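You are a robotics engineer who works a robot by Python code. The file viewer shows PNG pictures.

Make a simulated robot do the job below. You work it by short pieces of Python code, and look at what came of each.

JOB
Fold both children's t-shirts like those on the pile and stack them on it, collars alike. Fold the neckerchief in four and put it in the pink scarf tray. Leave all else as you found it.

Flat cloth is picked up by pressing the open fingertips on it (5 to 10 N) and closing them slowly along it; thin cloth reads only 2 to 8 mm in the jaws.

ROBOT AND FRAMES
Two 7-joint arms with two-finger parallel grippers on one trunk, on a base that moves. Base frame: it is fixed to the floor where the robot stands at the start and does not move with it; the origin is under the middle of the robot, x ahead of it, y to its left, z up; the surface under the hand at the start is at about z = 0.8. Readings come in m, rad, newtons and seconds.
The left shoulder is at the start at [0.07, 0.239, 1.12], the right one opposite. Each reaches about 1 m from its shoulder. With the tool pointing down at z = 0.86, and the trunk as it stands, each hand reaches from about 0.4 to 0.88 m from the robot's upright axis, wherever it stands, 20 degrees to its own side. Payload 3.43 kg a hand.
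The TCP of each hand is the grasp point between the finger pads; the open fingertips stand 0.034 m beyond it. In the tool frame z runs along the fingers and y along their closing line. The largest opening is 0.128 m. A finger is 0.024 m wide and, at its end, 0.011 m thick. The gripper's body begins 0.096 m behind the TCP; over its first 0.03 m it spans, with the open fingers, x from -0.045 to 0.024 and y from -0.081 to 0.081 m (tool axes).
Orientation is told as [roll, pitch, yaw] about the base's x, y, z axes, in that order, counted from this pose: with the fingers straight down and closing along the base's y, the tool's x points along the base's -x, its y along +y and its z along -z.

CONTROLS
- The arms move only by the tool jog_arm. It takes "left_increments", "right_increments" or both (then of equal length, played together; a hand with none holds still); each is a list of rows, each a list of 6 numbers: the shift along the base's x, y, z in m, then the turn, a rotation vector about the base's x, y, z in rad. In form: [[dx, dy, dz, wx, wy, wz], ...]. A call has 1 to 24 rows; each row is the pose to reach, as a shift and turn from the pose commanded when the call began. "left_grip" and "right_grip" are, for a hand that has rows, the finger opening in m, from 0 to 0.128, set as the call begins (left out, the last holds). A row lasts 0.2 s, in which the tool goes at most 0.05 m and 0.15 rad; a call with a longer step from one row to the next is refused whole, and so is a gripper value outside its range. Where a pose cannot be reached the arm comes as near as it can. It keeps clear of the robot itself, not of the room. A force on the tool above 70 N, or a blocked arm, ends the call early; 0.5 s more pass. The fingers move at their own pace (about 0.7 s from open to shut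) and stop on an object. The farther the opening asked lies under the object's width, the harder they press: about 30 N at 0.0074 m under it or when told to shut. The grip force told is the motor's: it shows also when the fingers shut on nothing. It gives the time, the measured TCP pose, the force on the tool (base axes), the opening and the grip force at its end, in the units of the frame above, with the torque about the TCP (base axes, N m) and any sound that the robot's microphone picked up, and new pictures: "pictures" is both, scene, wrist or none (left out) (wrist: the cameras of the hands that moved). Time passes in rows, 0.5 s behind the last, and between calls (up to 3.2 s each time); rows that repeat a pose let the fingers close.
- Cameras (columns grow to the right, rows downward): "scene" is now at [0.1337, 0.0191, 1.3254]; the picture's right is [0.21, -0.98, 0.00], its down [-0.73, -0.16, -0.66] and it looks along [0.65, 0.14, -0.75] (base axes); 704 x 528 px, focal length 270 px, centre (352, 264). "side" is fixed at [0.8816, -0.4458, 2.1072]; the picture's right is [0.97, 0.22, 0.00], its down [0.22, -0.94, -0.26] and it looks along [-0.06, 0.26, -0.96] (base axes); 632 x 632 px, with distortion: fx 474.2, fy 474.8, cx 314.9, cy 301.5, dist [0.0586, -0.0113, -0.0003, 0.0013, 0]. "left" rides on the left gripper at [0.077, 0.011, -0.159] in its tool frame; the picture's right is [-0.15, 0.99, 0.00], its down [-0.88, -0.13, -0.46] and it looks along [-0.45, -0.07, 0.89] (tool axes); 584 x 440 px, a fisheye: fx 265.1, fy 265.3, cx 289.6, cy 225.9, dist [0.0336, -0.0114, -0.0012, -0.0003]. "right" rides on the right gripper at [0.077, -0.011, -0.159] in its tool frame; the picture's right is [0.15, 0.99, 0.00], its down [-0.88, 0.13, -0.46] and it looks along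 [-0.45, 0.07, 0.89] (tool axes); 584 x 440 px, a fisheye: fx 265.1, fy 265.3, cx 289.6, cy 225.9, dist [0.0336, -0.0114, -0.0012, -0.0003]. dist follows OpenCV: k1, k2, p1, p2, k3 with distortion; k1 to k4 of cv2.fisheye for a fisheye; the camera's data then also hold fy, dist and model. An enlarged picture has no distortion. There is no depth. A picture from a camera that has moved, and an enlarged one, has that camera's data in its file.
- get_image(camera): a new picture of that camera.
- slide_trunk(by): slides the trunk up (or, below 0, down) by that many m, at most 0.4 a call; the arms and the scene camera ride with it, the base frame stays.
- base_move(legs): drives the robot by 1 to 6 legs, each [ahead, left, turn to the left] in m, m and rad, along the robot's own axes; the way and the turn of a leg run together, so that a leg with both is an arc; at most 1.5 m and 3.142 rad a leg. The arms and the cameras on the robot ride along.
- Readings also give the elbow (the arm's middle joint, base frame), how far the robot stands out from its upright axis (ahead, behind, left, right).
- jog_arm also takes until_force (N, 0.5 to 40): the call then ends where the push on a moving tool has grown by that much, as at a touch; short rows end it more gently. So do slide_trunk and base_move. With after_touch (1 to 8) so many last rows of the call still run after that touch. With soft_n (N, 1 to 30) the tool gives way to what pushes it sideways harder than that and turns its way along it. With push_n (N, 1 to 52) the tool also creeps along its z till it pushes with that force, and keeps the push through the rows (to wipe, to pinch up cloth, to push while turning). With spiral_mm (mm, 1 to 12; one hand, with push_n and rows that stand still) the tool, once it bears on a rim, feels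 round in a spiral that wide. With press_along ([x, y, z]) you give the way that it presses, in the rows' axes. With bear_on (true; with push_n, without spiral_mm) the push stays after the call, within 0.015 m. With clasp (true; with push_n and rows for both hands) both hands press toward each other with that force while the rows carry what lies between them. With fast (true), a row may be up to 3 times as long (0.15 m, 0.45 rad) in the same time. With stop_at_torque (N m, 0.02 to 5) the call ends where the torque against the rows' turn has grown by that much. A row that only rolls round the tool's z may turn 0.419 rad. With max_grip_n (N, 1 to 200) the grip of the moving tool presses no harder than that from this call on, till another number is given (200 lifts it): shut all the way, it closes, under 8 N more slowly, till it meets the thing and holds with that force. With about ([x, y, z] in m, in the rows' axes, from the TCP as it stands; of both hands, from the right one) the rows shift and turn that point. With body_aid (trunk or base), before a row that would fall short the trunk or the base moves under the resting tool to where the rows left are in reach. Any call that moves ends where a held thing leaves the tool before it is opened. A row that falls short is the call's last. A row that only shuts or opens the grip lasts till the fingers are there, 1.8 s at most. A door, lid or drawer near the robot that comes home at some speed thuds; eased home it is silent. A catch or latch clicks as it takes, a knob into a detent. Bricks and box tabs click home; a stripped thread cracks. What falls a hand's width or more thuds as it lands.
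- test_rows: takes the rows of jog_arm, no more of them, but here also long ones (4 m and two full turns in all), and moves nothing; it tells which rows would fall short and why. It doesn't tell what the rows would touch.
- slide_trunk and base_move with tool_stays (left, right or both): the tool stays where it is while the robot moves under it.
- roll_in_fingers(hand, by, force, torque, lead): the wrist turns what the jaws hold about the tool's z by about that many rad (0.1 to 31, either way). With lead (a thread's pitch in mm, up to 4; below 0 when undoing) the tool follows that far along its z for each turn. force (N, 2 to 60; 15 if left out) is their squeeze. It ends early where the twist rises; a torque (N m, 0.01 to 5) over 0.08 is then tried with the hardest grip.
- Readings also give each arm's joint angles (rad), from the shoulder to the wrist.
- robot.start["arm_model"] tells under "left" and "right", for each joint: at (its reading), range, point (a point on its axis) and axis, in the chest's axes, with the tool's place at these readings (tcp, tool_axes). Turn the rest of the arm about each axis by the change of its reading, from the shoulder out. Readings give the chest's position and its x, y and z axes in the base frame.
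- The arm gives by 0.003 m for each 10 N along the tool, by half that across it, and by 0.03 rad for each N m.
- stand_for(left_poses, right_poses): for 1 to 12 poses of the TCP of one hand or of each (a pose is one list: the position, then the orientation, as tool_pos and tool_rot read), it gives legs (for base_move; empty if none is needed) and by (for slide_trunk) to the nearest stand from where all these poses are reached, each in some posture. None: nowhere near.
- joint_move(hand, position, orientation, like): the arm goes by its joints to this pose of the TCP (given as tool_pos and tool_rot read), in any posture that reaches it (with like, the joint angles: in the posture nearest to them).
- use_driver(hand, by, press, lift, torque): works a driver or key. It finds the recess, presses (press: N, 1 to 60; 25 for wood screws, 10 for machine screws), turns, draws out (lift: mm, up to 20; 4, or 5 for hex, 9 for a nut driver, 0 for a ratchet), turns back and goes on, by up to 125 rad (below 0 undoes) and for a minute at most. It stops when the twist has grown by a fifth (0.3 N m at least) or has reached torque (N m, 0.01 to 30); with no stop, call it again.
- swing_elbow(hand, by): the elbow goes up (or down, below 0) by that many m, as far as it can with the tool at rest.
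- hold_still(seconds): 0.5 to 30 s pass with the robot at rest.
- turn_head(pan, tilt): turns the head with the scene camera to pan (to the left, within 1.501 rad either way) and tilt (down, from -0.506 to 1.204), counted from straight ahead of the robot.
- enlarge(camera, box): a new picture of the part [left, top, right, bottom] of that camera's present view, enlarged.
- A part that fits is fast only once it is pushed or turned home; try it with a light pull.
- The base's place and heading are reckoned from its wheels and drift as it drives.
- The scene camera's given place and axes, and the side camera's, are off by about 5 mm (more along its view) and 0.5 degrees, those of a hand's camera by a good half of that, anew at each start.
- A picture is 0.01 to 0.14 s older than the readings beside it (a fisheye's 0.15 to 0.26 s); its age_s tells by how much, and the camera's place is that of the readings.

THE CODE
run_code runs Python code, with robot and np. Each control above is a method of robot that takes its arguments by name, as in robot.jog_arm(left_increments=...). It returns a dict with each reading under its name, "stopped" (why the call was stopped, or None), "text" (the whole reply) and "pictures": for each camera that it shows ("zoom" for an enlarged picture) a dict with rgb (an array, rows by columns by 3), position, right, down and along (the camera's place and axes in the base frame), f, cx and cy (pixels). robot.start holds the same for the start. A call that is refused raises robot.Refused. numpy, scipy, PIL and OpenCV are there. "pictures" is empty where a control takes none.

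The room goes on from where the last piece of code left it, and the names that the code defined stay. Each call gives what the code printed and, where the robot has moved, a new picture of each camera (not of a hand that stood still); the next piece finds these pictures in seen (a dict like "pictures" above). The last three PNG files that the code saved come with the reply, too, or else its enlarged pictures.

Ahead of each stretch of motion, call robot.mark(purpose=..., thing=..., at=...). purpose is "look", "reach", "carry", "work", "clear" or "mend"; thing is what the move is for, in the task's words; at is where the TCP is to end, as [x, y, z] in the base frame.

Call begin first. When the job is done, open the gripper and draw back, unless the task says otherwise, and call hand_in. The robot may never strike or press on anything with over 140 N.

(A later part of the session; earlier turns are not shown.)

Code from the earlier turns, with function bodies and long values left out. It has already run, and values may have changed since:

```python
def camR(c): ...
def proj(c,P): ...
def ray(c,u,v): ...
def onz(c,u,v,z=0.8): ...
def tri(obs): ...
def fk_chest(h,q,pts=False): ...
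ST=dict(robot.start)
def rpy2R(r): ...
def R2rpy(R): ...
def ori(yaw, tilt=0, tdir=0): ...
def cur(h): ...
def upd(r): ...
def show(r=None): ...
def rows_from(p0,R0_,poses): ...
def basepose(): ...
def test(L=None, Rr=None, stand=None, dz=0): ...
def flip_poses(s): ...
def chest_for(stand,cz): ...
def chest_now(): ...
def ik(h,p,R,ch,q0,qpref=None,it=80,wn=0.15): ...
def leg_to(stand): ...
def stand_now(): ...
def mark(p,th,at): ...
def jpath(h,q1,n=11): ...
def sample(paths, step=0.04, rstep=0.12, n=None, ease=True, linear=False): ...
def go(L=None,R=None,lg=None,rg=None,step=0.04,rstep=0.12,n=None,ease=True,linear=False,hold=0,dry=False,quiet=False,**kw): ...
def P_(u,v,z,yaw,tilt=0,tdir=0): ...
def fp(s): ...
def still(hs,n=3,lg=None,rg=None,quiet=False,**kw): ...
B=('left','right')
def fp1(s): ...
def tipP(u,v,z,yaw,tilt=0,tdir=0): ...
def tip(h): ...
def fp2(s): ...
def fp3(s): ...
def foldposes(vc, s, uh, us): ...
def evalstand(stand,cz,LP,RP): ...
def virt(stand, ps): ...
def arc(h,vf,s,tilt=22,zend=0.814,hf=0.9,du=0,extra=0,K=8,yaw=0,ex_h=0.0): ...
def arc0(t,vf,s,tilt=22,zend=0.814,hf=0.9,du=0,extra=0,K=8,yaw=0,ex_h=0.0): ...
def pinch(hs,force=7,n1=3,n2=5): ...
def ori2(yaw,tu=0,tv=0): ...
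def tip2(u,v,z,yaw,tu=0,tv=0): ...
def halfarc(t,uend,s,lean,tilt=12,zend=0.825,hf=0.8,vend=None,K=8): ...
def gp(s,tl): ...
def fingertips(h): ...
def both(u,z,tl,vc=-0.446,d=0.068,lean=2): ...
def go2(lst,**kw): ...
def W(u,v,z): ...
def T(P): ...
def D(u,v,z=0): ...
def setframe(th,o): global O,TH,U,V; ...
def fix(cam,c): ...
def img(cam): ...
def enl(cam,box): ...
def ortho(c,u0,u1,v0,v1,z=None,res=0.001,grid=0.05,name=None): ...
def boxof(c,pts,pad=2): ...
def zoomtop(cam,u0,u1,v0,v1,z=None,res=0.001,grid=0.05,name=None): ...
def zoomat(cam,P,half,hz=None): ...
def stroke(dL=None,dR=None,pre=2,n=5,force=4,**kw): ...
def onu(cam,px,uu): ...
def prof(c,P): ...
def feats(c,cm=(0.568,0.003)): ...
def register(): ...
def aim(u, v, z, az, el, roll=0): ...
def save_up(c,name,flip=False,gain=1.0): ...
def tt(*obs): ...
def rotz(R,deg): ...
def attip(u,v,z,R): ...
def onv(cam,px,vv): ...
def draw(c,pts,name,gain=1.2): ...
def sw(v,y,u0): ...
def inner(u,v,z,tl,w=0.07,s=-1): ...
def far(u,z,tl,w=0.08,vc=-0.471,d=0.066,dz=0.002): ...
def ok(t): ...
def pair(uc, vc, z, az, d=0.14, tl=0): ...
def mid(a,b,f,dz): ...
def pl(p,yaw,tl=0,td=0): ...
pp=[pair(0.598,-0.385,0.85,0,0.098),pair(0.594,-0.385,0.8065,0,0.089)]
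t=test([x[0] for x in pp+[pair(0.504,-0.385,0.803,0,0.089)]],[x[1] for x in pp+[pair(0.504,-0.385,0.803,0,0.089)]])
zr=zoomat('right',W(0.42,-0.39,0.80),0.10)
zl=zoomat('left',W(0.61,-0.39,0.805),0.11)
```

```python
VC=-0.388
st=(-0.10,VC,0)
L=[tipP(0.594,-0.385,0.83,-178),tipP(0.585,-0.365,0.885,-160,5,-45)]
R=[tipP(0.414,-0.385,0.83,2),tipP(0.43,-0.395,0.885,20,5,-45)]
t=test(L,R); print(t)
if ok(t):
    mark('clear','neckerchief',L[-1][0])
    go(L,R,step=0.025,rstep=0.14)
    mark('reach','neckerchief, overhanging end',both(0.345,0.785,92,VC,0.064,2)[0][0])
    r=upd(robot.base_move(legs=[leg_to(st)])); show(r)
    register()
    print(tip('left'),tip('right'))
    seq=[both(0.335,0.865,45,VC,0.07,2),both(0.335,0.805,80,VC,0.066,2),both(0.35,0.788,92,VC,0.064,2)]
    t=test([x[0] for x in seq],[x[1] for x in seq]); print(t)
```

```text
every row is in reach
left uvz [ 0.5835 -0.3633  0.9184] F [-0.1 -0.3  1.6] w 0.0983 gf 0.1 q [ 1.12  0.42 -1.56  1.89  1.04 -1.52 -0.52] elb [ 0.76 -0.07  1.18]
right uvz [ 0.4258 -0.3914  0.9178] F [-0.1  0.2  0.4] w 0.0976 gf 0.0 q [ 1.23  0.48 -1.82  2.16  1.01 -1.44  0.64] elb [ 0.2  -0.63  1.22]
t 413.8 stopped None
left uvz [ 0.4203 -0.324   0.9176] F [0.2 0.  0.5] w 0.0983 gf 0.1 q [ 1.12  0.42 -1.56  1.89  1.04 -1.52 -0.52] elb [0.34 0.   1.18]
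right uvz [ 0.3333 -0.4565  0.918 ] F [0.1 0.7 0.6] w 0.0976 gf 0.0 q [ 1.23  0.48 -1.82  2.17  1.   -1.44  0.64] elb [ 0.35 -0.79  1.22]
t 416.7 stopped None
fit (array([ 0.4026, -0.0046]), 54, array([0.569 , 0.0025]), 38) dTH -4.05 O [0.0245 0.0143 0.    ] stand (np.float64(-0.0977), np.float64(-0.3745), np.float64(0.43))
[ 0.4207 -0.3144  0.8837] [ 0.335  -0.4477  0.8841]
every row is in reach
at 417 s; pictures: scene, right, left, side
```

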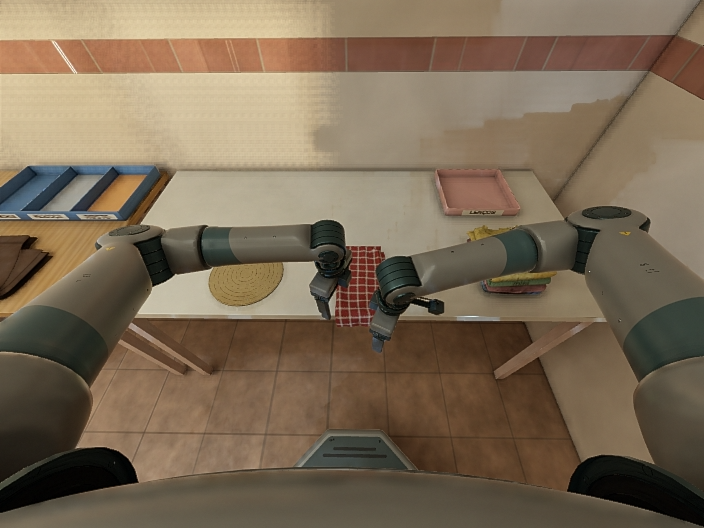

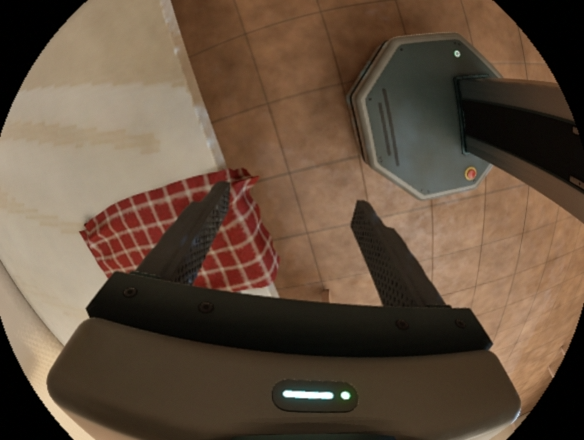

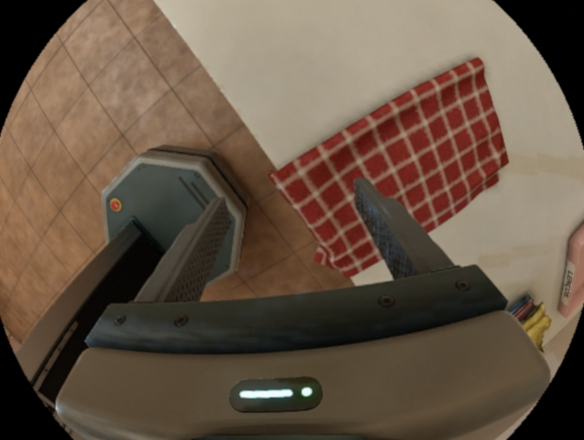

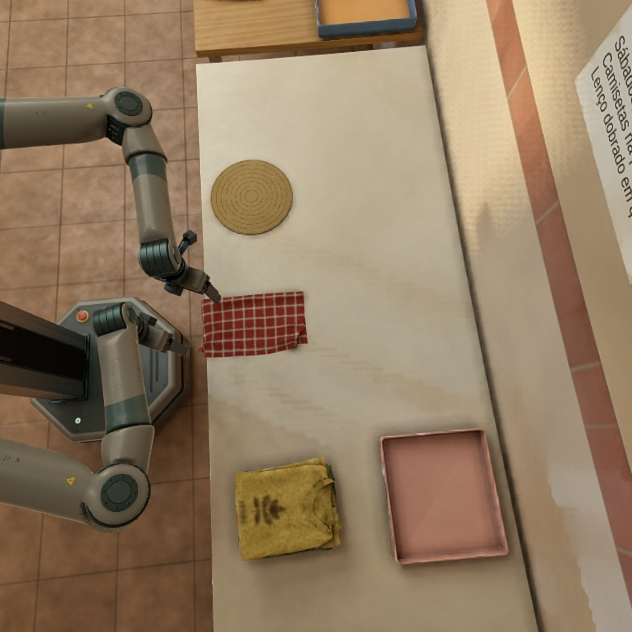

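```python
cl=img('left'); cr=img('right')
ortho(cl,0.34,0.74,-0.54,-0.24,0.801,0.0006,0.05,'a_1.png')
ortho(cr,0.34,0.74,-0.54,-0.24,0.801,0.0006,0.05,'a_2.png')
zs=zoomtop('scene',0.34,0.74,-0.54,-0.24,0.801,0.0006,name='a_3.png')
for d,le in((0.058,3),(0.056,4),(0.06,3)):
    seq=[both(0.335,0.865,45,-0.381,0.068,2),both(0.335,0.805,80,-0.381,d+0.004,le),both(0.35,0.788,92,-0.381,d,le),both(0.43,0.788,92,-0.381,d,le),both(0.41,0.80,92,-0.381,d,le),both(0.44,0.95,55,-0.381,d,le),both(0.57,1.12,20,-0.381,d,le),both(0.39,0.90,20,-0.381,d,le),both(0.56,0.81,-15,-0.381,d,le)]
    print(d,le,[l[:200] for l in test([x[0] for x in seq],[x[1] for x in seq]).split('\n')])
```

```text
0.058 3 ['every row is in reach']
0.056 4 ['every row is in reach']
0.06 3 ['every row is in reach']
at 417 s; pictures: scene, side, a_1.png, a_2.png, a_3.png
```

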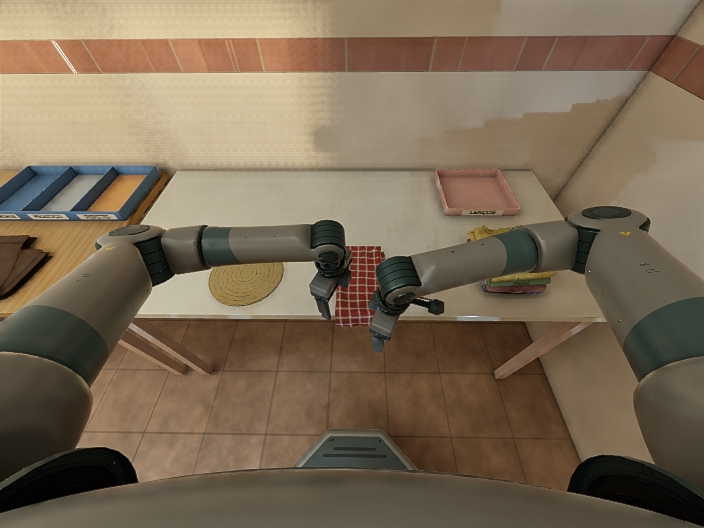

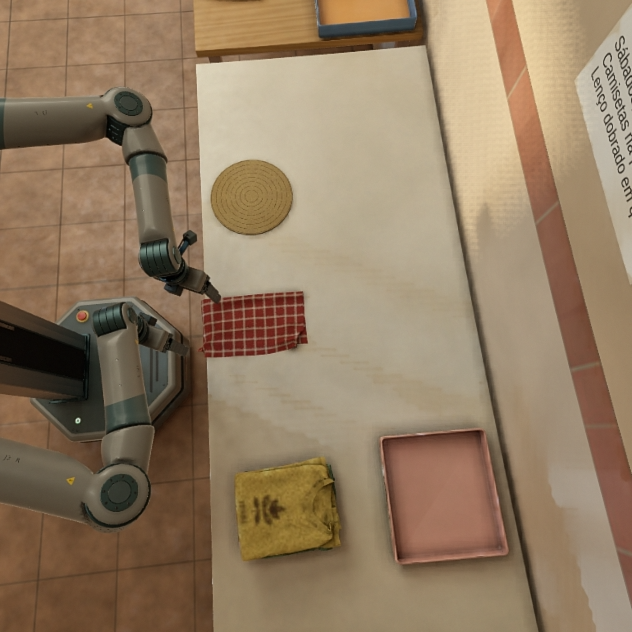

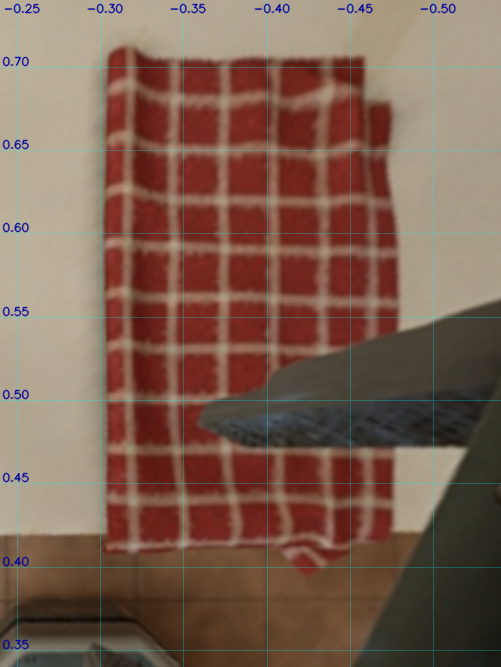

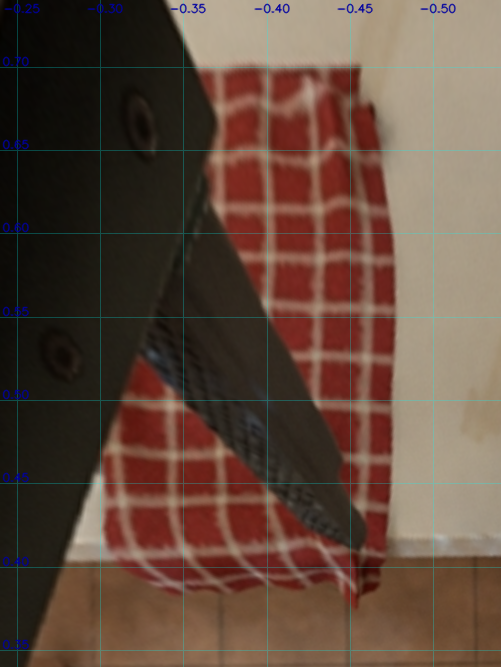

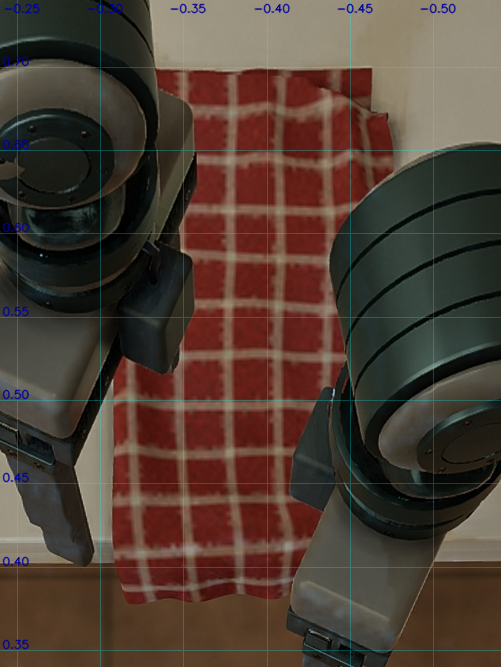

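```python
VC=-0.382; DK=0.056; LK=4
seq=[both(0.335,0.868,45,VC,0.068,2),both(0.335,0.805,80,VC,0.06,LK),both(0.36,0.785,92,VC,DK,LK)]
mark('reach','neckerchief, overhanging end',seq[-1][0][0])
go2(seq,step=0.04,rstep=0.14,lg=0.10,rg=0.10)
print(tip('left'),tip('right'))
zl=zoomat('left',W(0.41,-0.35,0.785),0.07); save_up(zl,'a_1.png')
zr=zoomat('right',W(0.41,-0.43,0.785),0.07); save_up(zr,'a_2.png')
zs=zoomat('scene',W(0.43,-0.385,0.79),0.12); save_up(zs,'a_3.png')
```

```text
left uvz [ 0.3267 -0.3239  0.7817] F [-0.8  0.6  1.5] w 0.1 gf 0.1 q [ 0.45  0.29 -1.99  1.44 -1.18 -1.72  0.54] elb [ 0.14 -0.04  0.98]
right uvz [ 0.3243 -0.4428  0.7829] F [0.9 0.  0.6] w 0.0996 gf 0.1 q [ 0.59  0.26 -2.24  1.48 -0.98 -1.91  0.65] elb [ 0.19 -0.69  1.  ]
t 420.5 stopped None
[ 0.3605 -0.3263  0.7829] [ 0.3582 -0.4401  0.784 ]
at 420 s; pictures: scene, right, left, side, a_1.png, a_2.png, a_3.png
```

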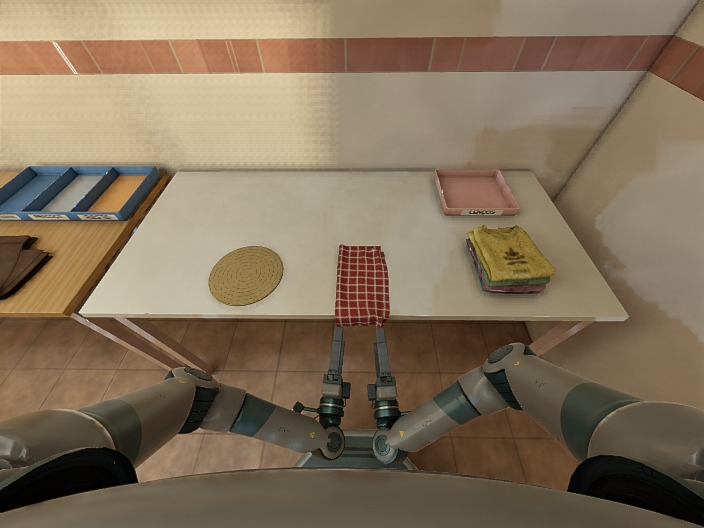

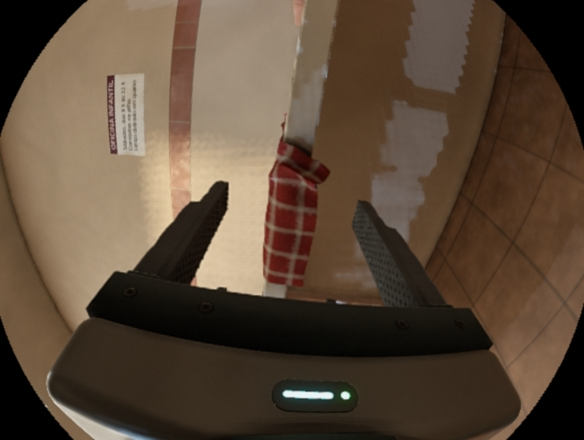

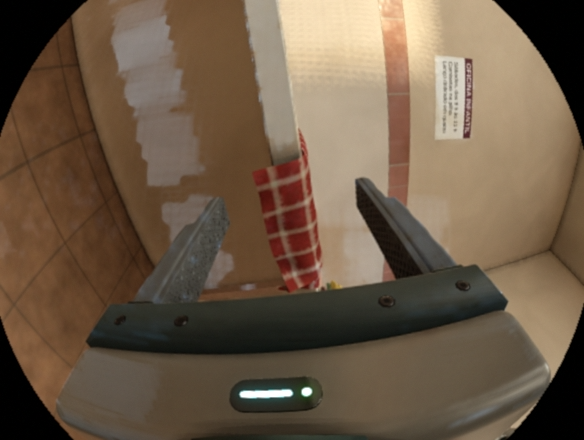

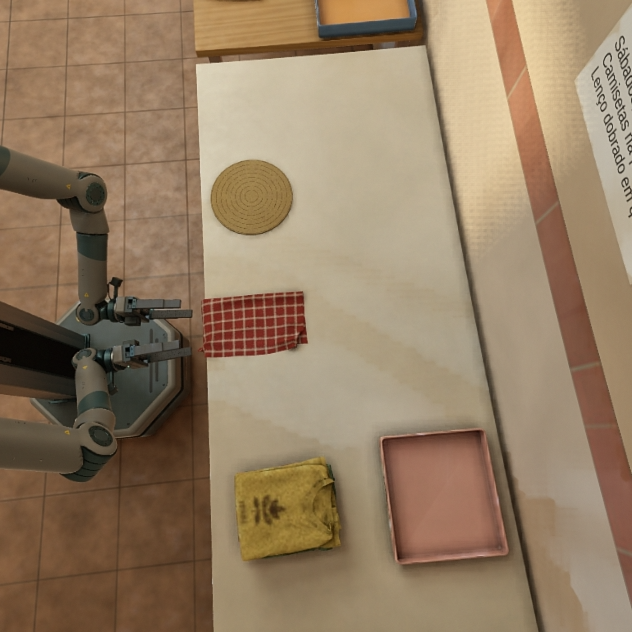

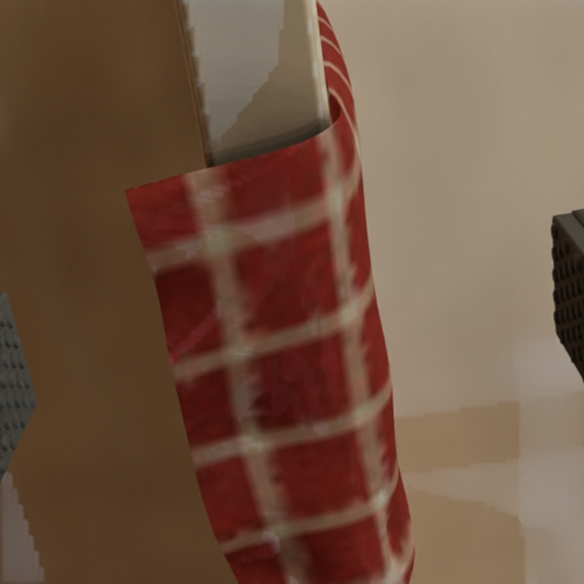

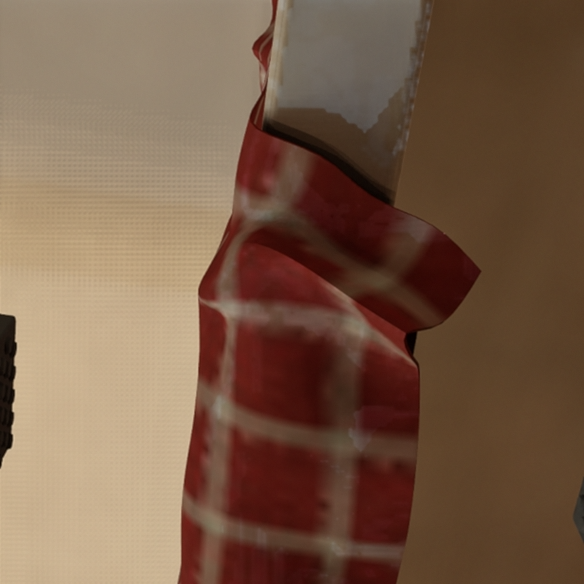

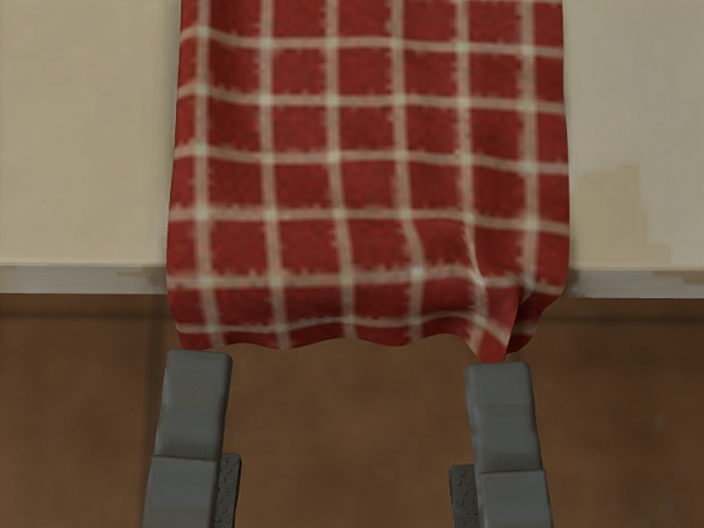

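```python
print('left corner',tt((zl,127,190),(zs,180,346)))
print('stripe1 end',tt((zl,152,268),(zs,216,349)))
print('stripe2 end',tt((zl,174,375),(zs,283,349)))
print('stripe3 end',tt((zl,196,462),(zs,349,339)), tt((zr,401,555),(zs,349,339)))
print('stripe4 end',tt((zr,418,445),(zs,415,345)))
print('pleat',tt((zr,416,360),(zs,503,363)), 'corner',tt((zr,481,270),(zs,525,345)),tt((zr,481,270),(zs,507,355)))
print('edge scene',[T(onz(zs,*p)).round(4) for p in[(60,264,0.80),(640,268,0.80),(60,293,0.77),(640,297,0.77)]])
for uu in (0.415,0.42,0.425):
    print(uu,onu(zl,(316,30),uu),onu(zl,(180,30),uu),onu(zr,(275,30),uu),onu(zr,(428,30),uu))
```

```text
left corner (array([ 0.4012, -0.3104,  0.7536]), array([0.0016, 0.0016]))
stripe1 end (array([ 0.3987, -0.3272,  0.7558]), array([0.0006, 0.0006]))
stripe2 end (array([ 0.3997, -0.3559,  0.7549]), array([0.001, 0.001]))
stripe3 end (array([ 0.4049, -0.3845,  0.7547]), array([0.001, 0.001])) (array([ 0.4041, -0.3842,  0.753 ]), array([0.0014, 0.0014]))
stripe4 end (array([ 0.4015, -0.4135,  0.7548]), array([0.0004, 0.0004]))
pleat (array([ 0.3871, -0.4452,  0.763 ]), array([0.0061, 0.0061])) corner (array([ 0.4021, -0.4581,  0.7513]), array([0.0041, 0.0041])) (array([ 0.3998, -0.4543,  0.7503]), array([0.0003, 0.0003]))
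edge scene [array([ 0.4158, -0.2629,  0.8   ]), array([ 0.4171, -0.5065,  0.8   ]), array([ 0.417, -0.26 ,  0.77 ]), array([ 0.4184, -0.5108,  0.77  ])]
0.415 [ 0.415  -0.2849  0.7998] [ 0.415  -0.2803  0.7709] [ 0.415  -0.4905  0.7978] [ 0.415  -0.4949  0.7686]
0.42 [ 0.42   -0.2859  0.8   ] [ 0.42   -0.2812  0.7705] [ 0.42   -0.4897  0.7979] [ 0.42   -0.4942  0.7682]
0.425 [ 0.425  -0.2869  0.8003] [ 0.425  -0.2822  0.7702] [ 0.425  -0.4889  0.7981] [ 0.425  -0.4935  0.7677]
at 420 s; pictures: none, as the robot has not moved
```

```python
s1=[both(0.395,0.781,92,VC,DK,LK),both(0.430,0.782,92,VC,DK,LK)]
s2=[both(0.428,0.792,92,VC,DK,LK),both(0.418,0.801,92,VC,DK,LK),both(0.409,0.807,92,VC,DK,LK)]
t=test([x[0] for x in s1+s2],[x[1] for x in s1+s2]); print(t)
if ok(t):
    mark('reach','neckerchief, overhanging end',s2[-1][0][0])
    r=go2(s1,step=0.02,lg=0.08,rg=0.08)
    print(tip('left'),tip('right'))
    if not r['stopped']:
        go2(s2,step=0.009)
        print(tip('left'),tip('right'))
        zl=zoomat('left',W(0.40,-0.335,0.785),0.06); save_up(zl,'a_1.png')
        zr=zoomat('right',W(0.40,-0.44,0.785),0.06); save_up(zr,'a_2.png')
        zs=zoomat('scene',W(0.43,-0.385,0.79),0.12); save_up(zs,'a_3.png')
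```

```text
every row is in reach
left uvz [ 0.3951 -0.321   0.7816] F [-0.6  0.4  0.5] w 0.0802 gf 0.0 q [ 0.52  0.28 -1.94  1.36 -1.11 -1.61  0.6 ] elb [ 0.17 -0.04  0.99]
right uvz [ 0.3959 -0.4393  0.7824] F [-0.1  0.  -0.5] w 0.0796 gf 0.1 q [ 0.56  0.3  -2.01  1.38 -1.06 -1.67  0.64] elb [ 0.18 -0.71  1.  ]
t 421.9 stopped None
[ 0.429  -0.3233  0.7828] [ 0.4298 -0.437   0.7836]
left uvz [ 0.3758 -0.3267  0.8074] F [-0.3  0.5  0.4] w 0.0802 gf 0.0 q [ 0.52  0.3  -1.94  1.49 -1.13 -1.66  0.51] elb [ 0.17 -0.03  0.99]
right uvz [ 0.3763 -0.4381  0.8055] F [ 0.4 -0.4  0.3] w 0.0796 gf 0.0 q [ 0.56  0.33 -2.01  1.51 -1.09 -1.72  0.55] elb [ 0.18 -0.72  1.  ]
t 423.3 stopped None
[ 0.4097 -0.3291  0.8086] [ 0.4102 -0.4359  0.8066]
at 423 s; pictures: scene, right, left, side, a_1.png, a_2.png, a_3.png
```

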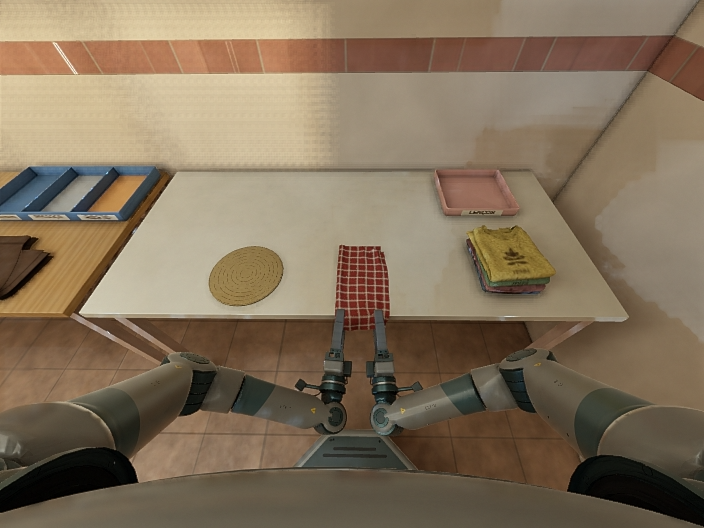

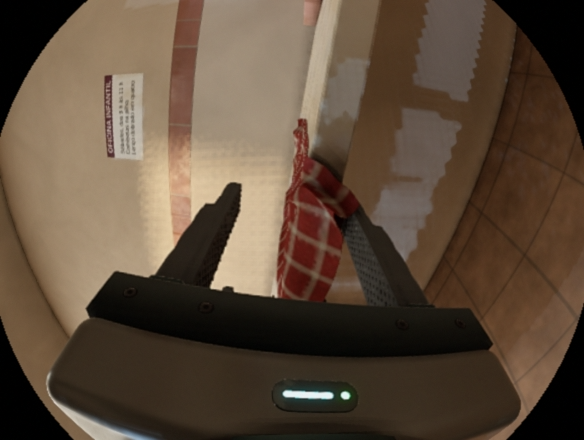

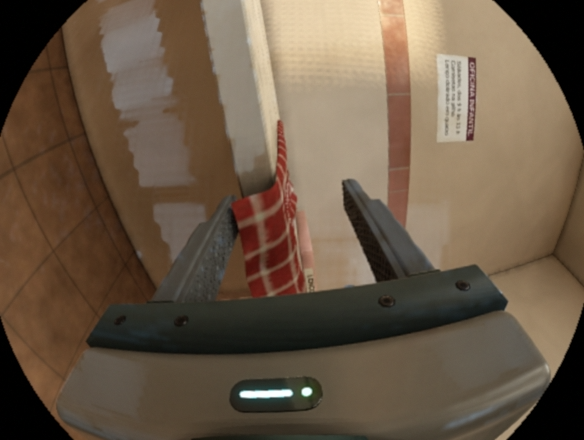

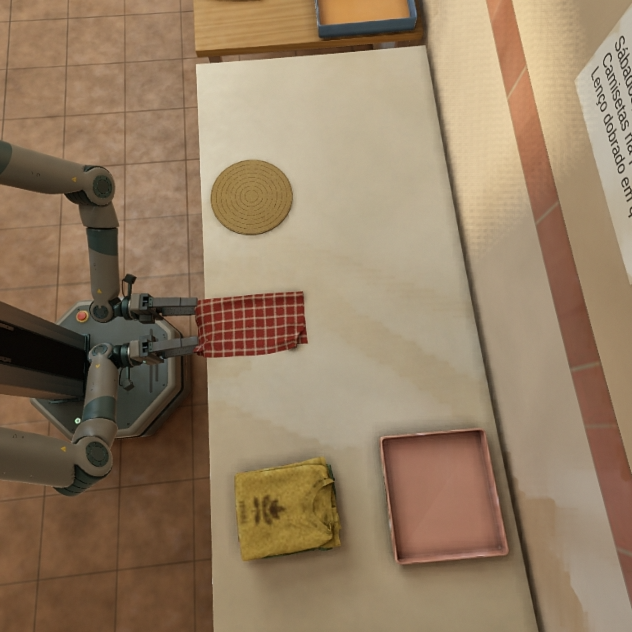

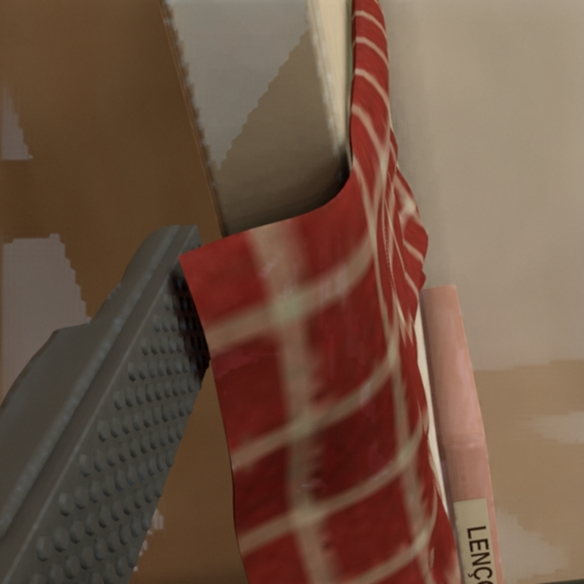

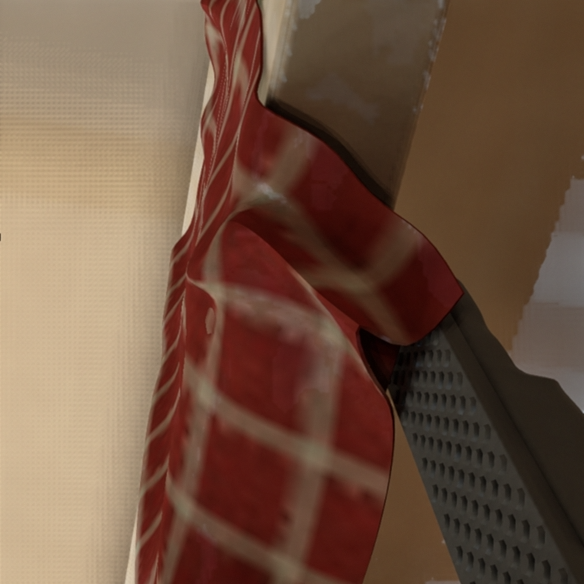

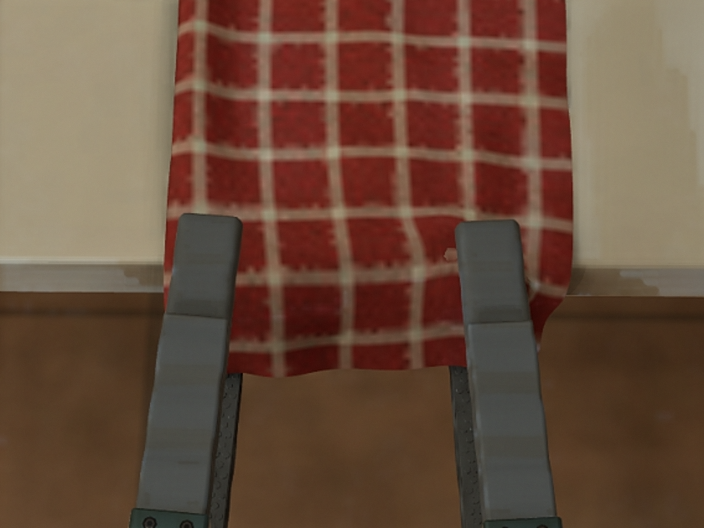

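```python
mark('work','neckerchief, grip the end of the strip',both(0.403,0.805,92,VC,DK,LK)[0][0])
go2([both(0.403,0.805,92,VC,DK,LK)],n=4,lg=0.0,rg=0.0,max_grip_n=30)
if min(ST['left_finger_force'],ST['right_finger_force'])<15: still(B,2)
print(tip('left'),tip('right'))
zl=zoomat('left',W(0.395,-0.335,0.80),0.06); save_up(zl,'a_1.png')
zr=zoomat('right',W(0.395,-0.44,0.80),0.06); save_up(zr,'a_2.png')
zs=zoomat('scene',W(0.43,-0.385,0.79),0.12); save_up(zs,'a_3.png')
```

```text
left uvz [ 0.3703 -0.3235  0.8028] F [-0.8 -0.3 -0.1] w 0.0115 gf 30.2 q [ 0.51  0.31 -1.94  1.49 -1.14 -1.66  0.52] elb [ 0.16 -0.03  0.99]
right uvz [ 0.3696 -0.4418  0.8038] F [-0.3  0.4  0.2] w 0.0082 gf 29.9 q [ 0.52  0.35 -1.96  1.5  -1.14 -1.7   0.54] elb [ 0.17 -0.73  0.99]
t 424.5 stopped None
[ 0.4042 -0.326   0.804 ] [ 0.4035 -0.4396  0.8052]
at 425 s; pictures: scene, right, left, side, a_1.png, a_2.png, a_3.png
```

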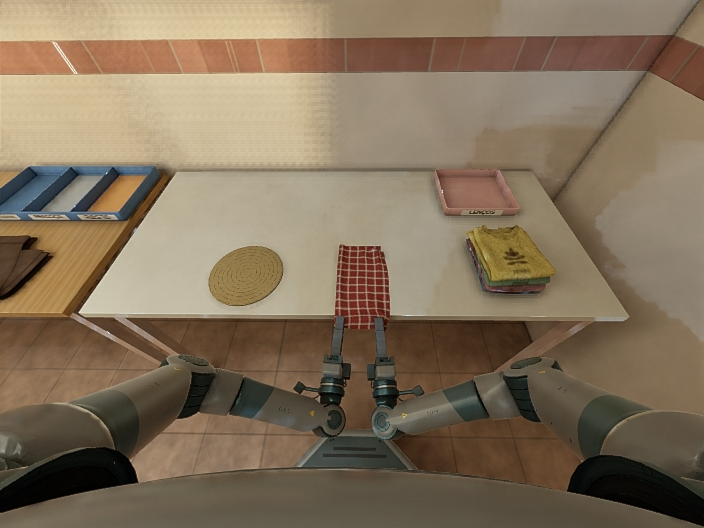

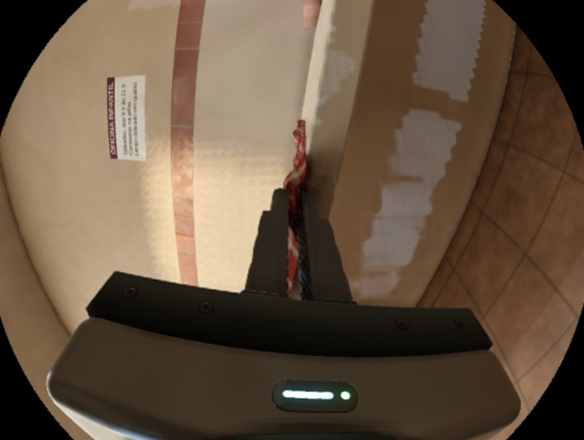

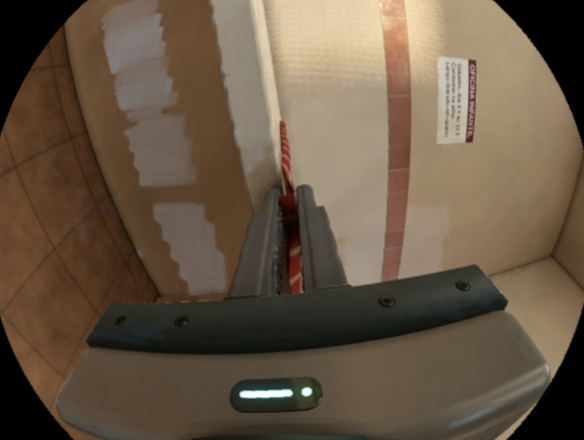

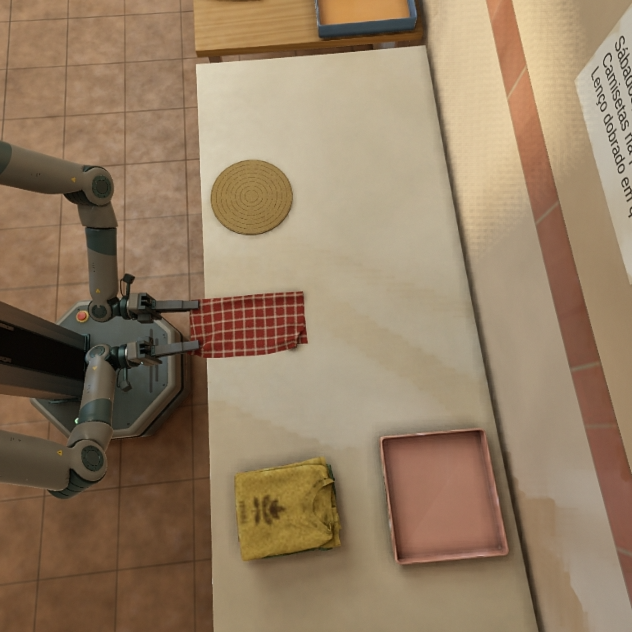

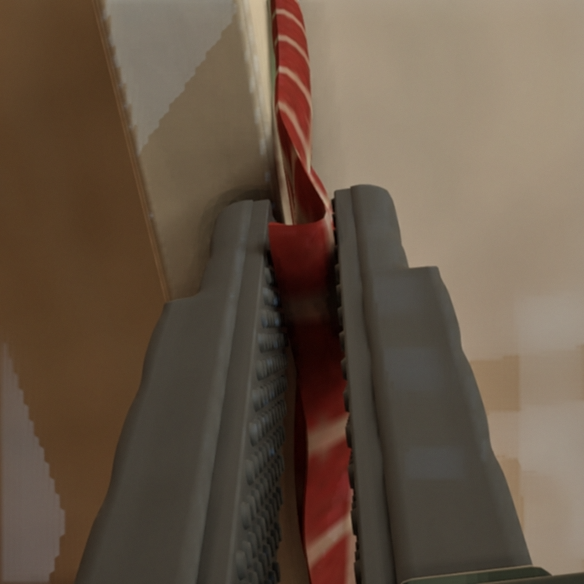

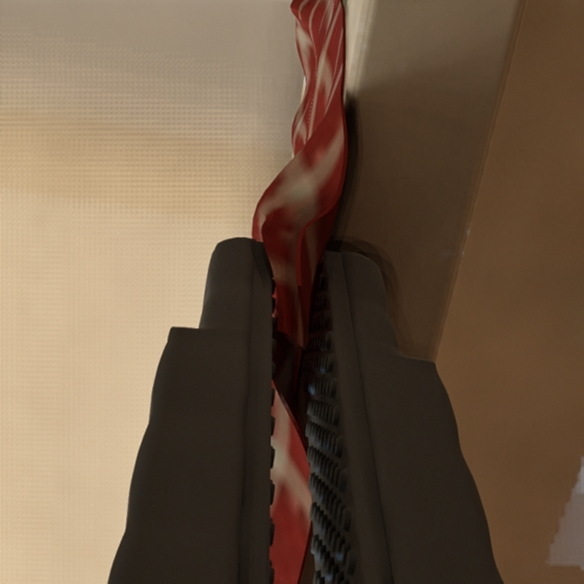

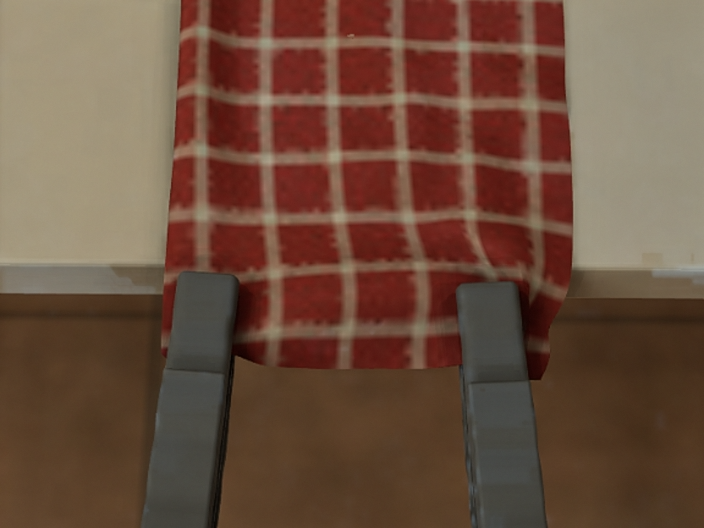

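```python
def kb(u,z,tl,vc=None): return both(u,z,tl,VC if vc is None else vc,DK,LK)
lift=[kb(0.404,0.832,88),kb(0.43,0.92,66),kb(0.505,1.04,40),kb(0.60,1.128,22)]
t=test([x[0] for x in lift],[x[1] for x in lift]); print(t)
if ok(t):
    mark('work','neckerchief, lift the strip for the second fold',lift[-1][0][0])
    go2(lift,step=0.035,rstep=0.12)
    print(tip('left'),tip('right'))
    zs=zoomat('scene',W(0.60,VC,0.98),0.13,0.17); save_up(zs,'a_1.png')
    zl=zoomat('left',W(0.60,VC+0.05,0.9),0.09); save_up(zl,'a_2.png')
    zr=zoomat('right',W(0.60,VC-0.06,0.9),0.09); save_up(zr,'a_3.png')
```

```text
every row is in reach
left uvz [ 0.5853 -0.3221  1.1597] F [ 0.7  0.  -0.1] w 0.0098 gf 30.0 q [ 1.26  0.32 -1.06  1.74  0.96 -1.8  -0.44] elb [ 0.37 -0.02  1.25]
right uvz [ 0.5865 -0.4397  1.1585] F [-0.2  1.3 -1.1] w 0.0024 gf 30.4 q [ 1.3   0.4  -1.12  1.76  1.02 -1.74 -0.4 ] elb [ 0.37 -0.75  1.26]
t 428.0 stopped None
[ 0.5981 -0.3244  1.1283] [ 0.5991 -0.4372  1.127 ]
at 429 s; pictures: scene, right, left, side, a_1.png, a_2.png, a_3.png
```

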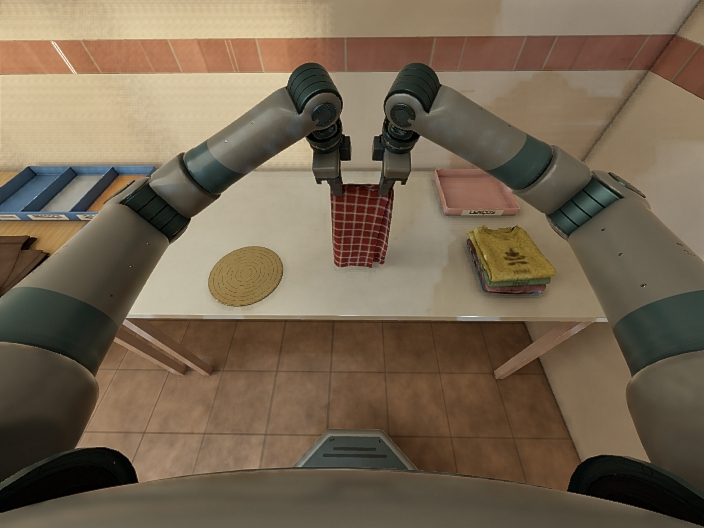

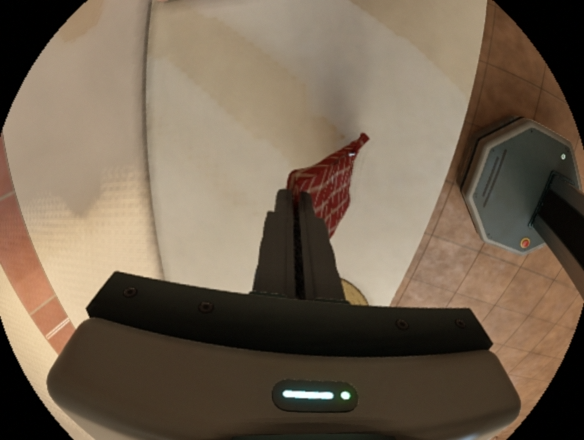

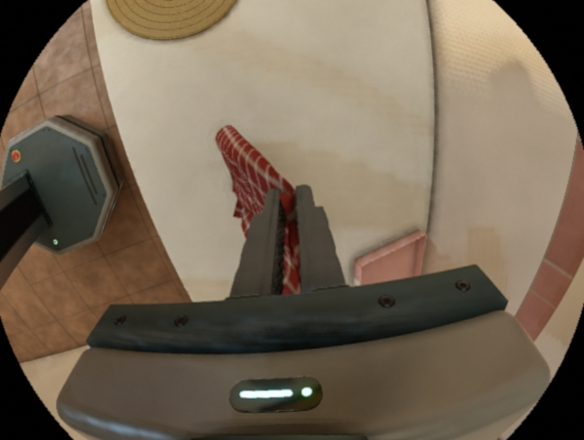

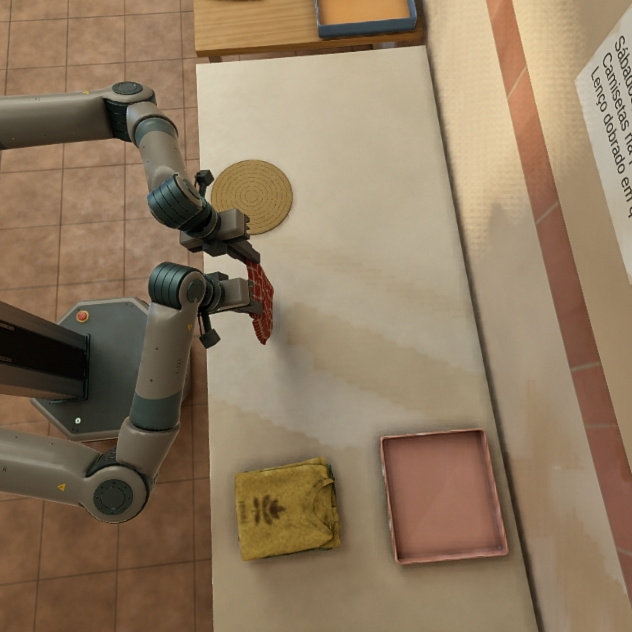

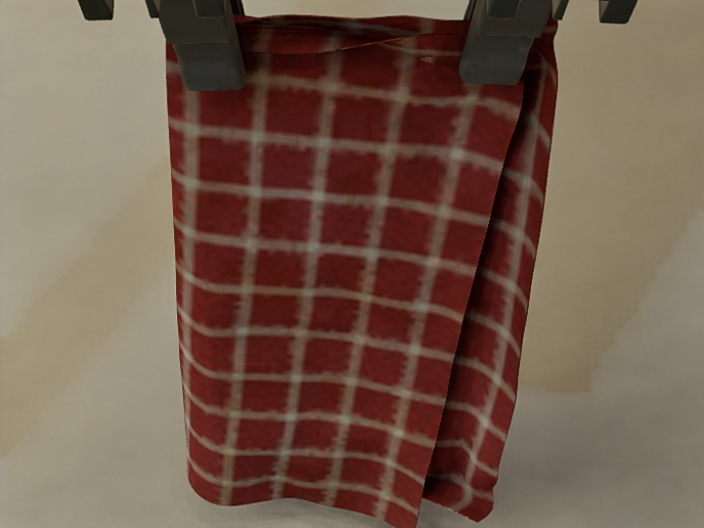

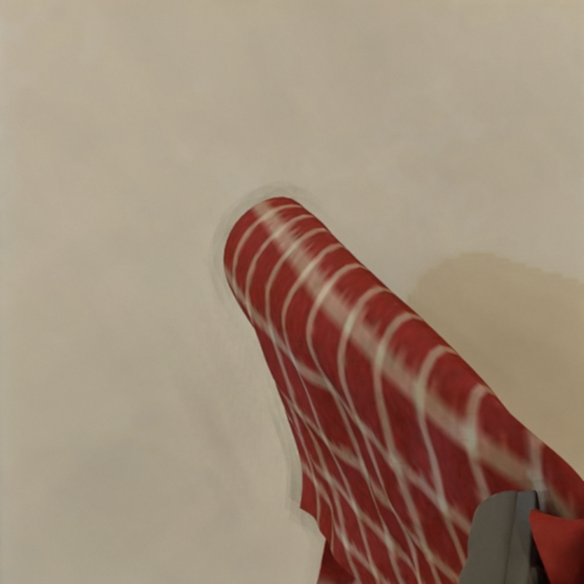

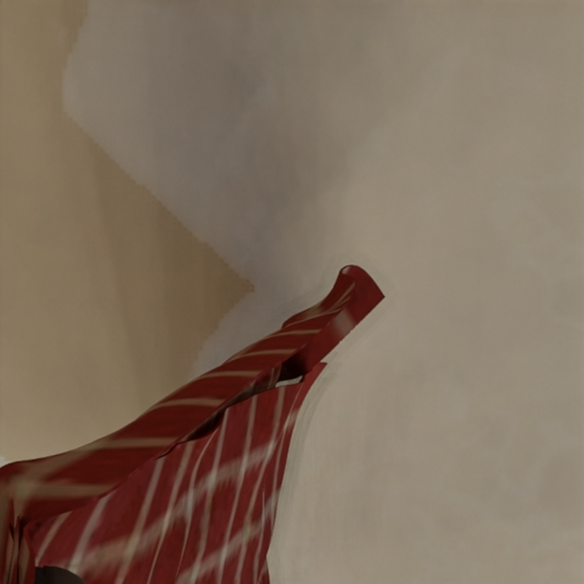

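```python
zs=zoomat('scene',W(0.60,VC,0.87),0.11,0.07); save_up(zs,'a_1.png')
zq=zoomat('side',W(0.60,VC-0.02,0.93),0.13,0.12); save_up(zq,'a_2.png')
zt=zoomat('scene',W(0.60,VC,1.11),0.09,0.05); save_up(zt,'a_3.png')
```

```text
at 430 s; pictures: a_1.png, a_2.png, a_3.png
```

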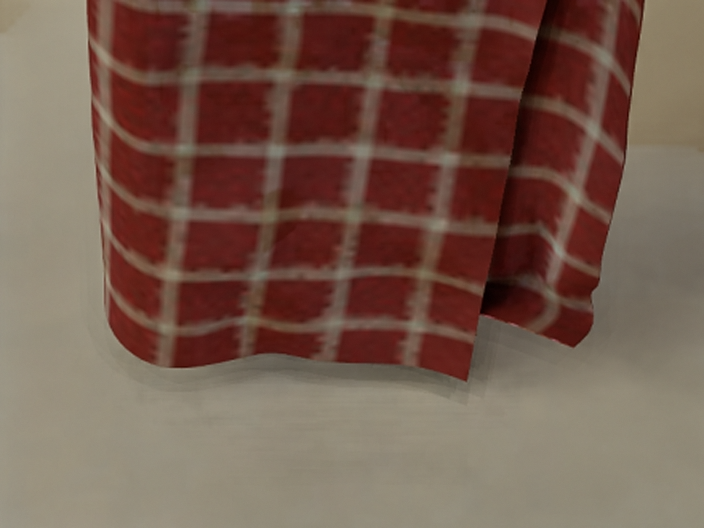

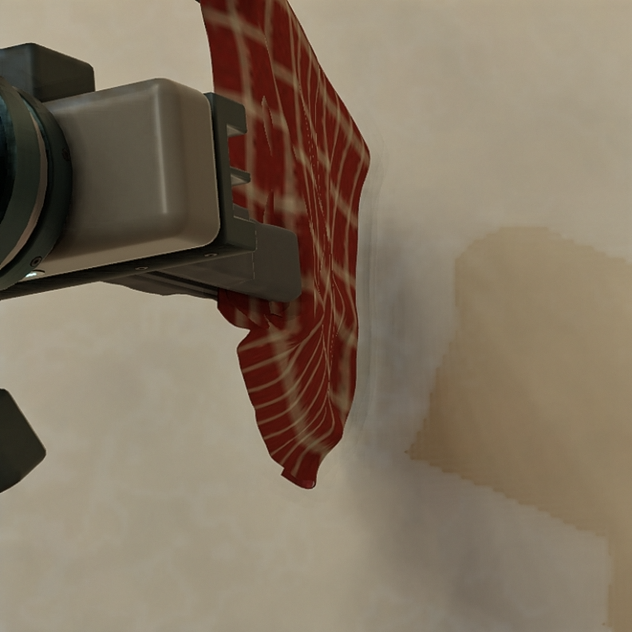

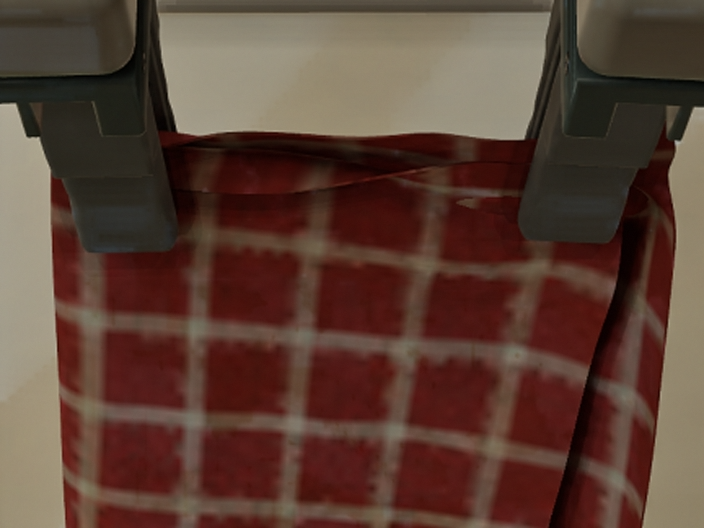

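```python
print('back corner',tt((zr,384,296),(zs,574,347)))
print('back curl',tt((zr,350,266),(zs,594,322)))
print('front corner',tt((zr,326,364),(zs,468,380)), tt((zl,302,507),(zs,468,380)),tt((zl,302,507),(zs,410,364)))
print('fold',tt((zl,272,198),(zs,108,322)),tt((zl,226,270),(zs,168,366)))
for p in [(410,364),(330,360),(246,358),(166,366),(105,315)]: print(p,onu(zs,p,0.595))
```

```text
back corner (array([ 0.5713, -0.457 ,  0.8557]), array([0.0019, 0.0019]))
back curl (array([ 0.5846, -0.4641,  0.8529]), array([0.0027, 0.0027]))
front corner (array([ 0.5868, -0.4234,  0.8155]), array([0.0025, 0.0025])) (array([ 0.5804, -0.4224,  0.8196]), array([0.0032, 0.0032])) (array([ 0.5755, -0.4071,  0.8416]), array([0.004, 0.004]))
fold (array([ 0.6026, -0.2951,  0.8234]), array([0.0023, 0.0023])) (array([ 0.5775, -0.3168,  0.8307]), array([0.0033, 0.0033]))
(410, 364) [ 0.595  -0.4053  0.8117]
(330, 360) [ 0.595  -0.3766  0.8136]
(246, 358) [ 0.595  -0.3466  0.8143]
(166, 366) [ 0.595  -0.3178  0.809 ]
(105, 315) [ 0.595  -0.2974  0.8387]
at 430 s; pictures: none, as the robot has not moved
```

```python
lay=[kb(0.632,1.118,24),kb(0.61,1.09,26),kb(0.565,1.06,30),kb(0.49,1.0,38),kb(0.395,0.915,48)]
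t=test([x[0] for x in lay],[x[1] for x in lay]); print(t)
if ok(t):
    mark('work','neckerchief, lay the far half of the strip',lay[-1][0][0])
    go2(lay,step=0.028)
    print(tip('left'),tip('right'))
    zs=zoomtop('scene',0.38,0.72,-0.53,-0.25,0.801,0.0005,name='a_1.png')
    zq=zoomtop('side',0.38,0.72,-0.53,-0.25,0.801,0.0005,name='a_2.png')
    zr=zoomat('right',W(0.55,VC-0.04,0.81),0.11); save_up(zr,'a_3.png')
```

```text
every row is in reach
left uvz [ 0.3729 -0.326   0.9385] F [-0.5 -0.5 -0.2] w 0.0099 gf 29.9 q [ 0.74  0.45 -1.6   2.28 -0.12 -1.76 -0.01] elb [0.24 0.02 1.06]
right uvz [ 0.3687 -0.4421  0.9366] F [1.  0.8 0. ] w 0.0024 gf 29.9 q [ 0.75  0.51 -1.64  2.32 -0.13 -1.76  0.03] elb [ 0.24 -0.79  1.07]
t 433.7 stopped None
[ 0.3981 -0.3285  0.9158] [ 0.3939 -0.4398  0.9139]
at 434 s; pictures: scene, right, left, side, a_1.png, a_2.png, a_3.png
```

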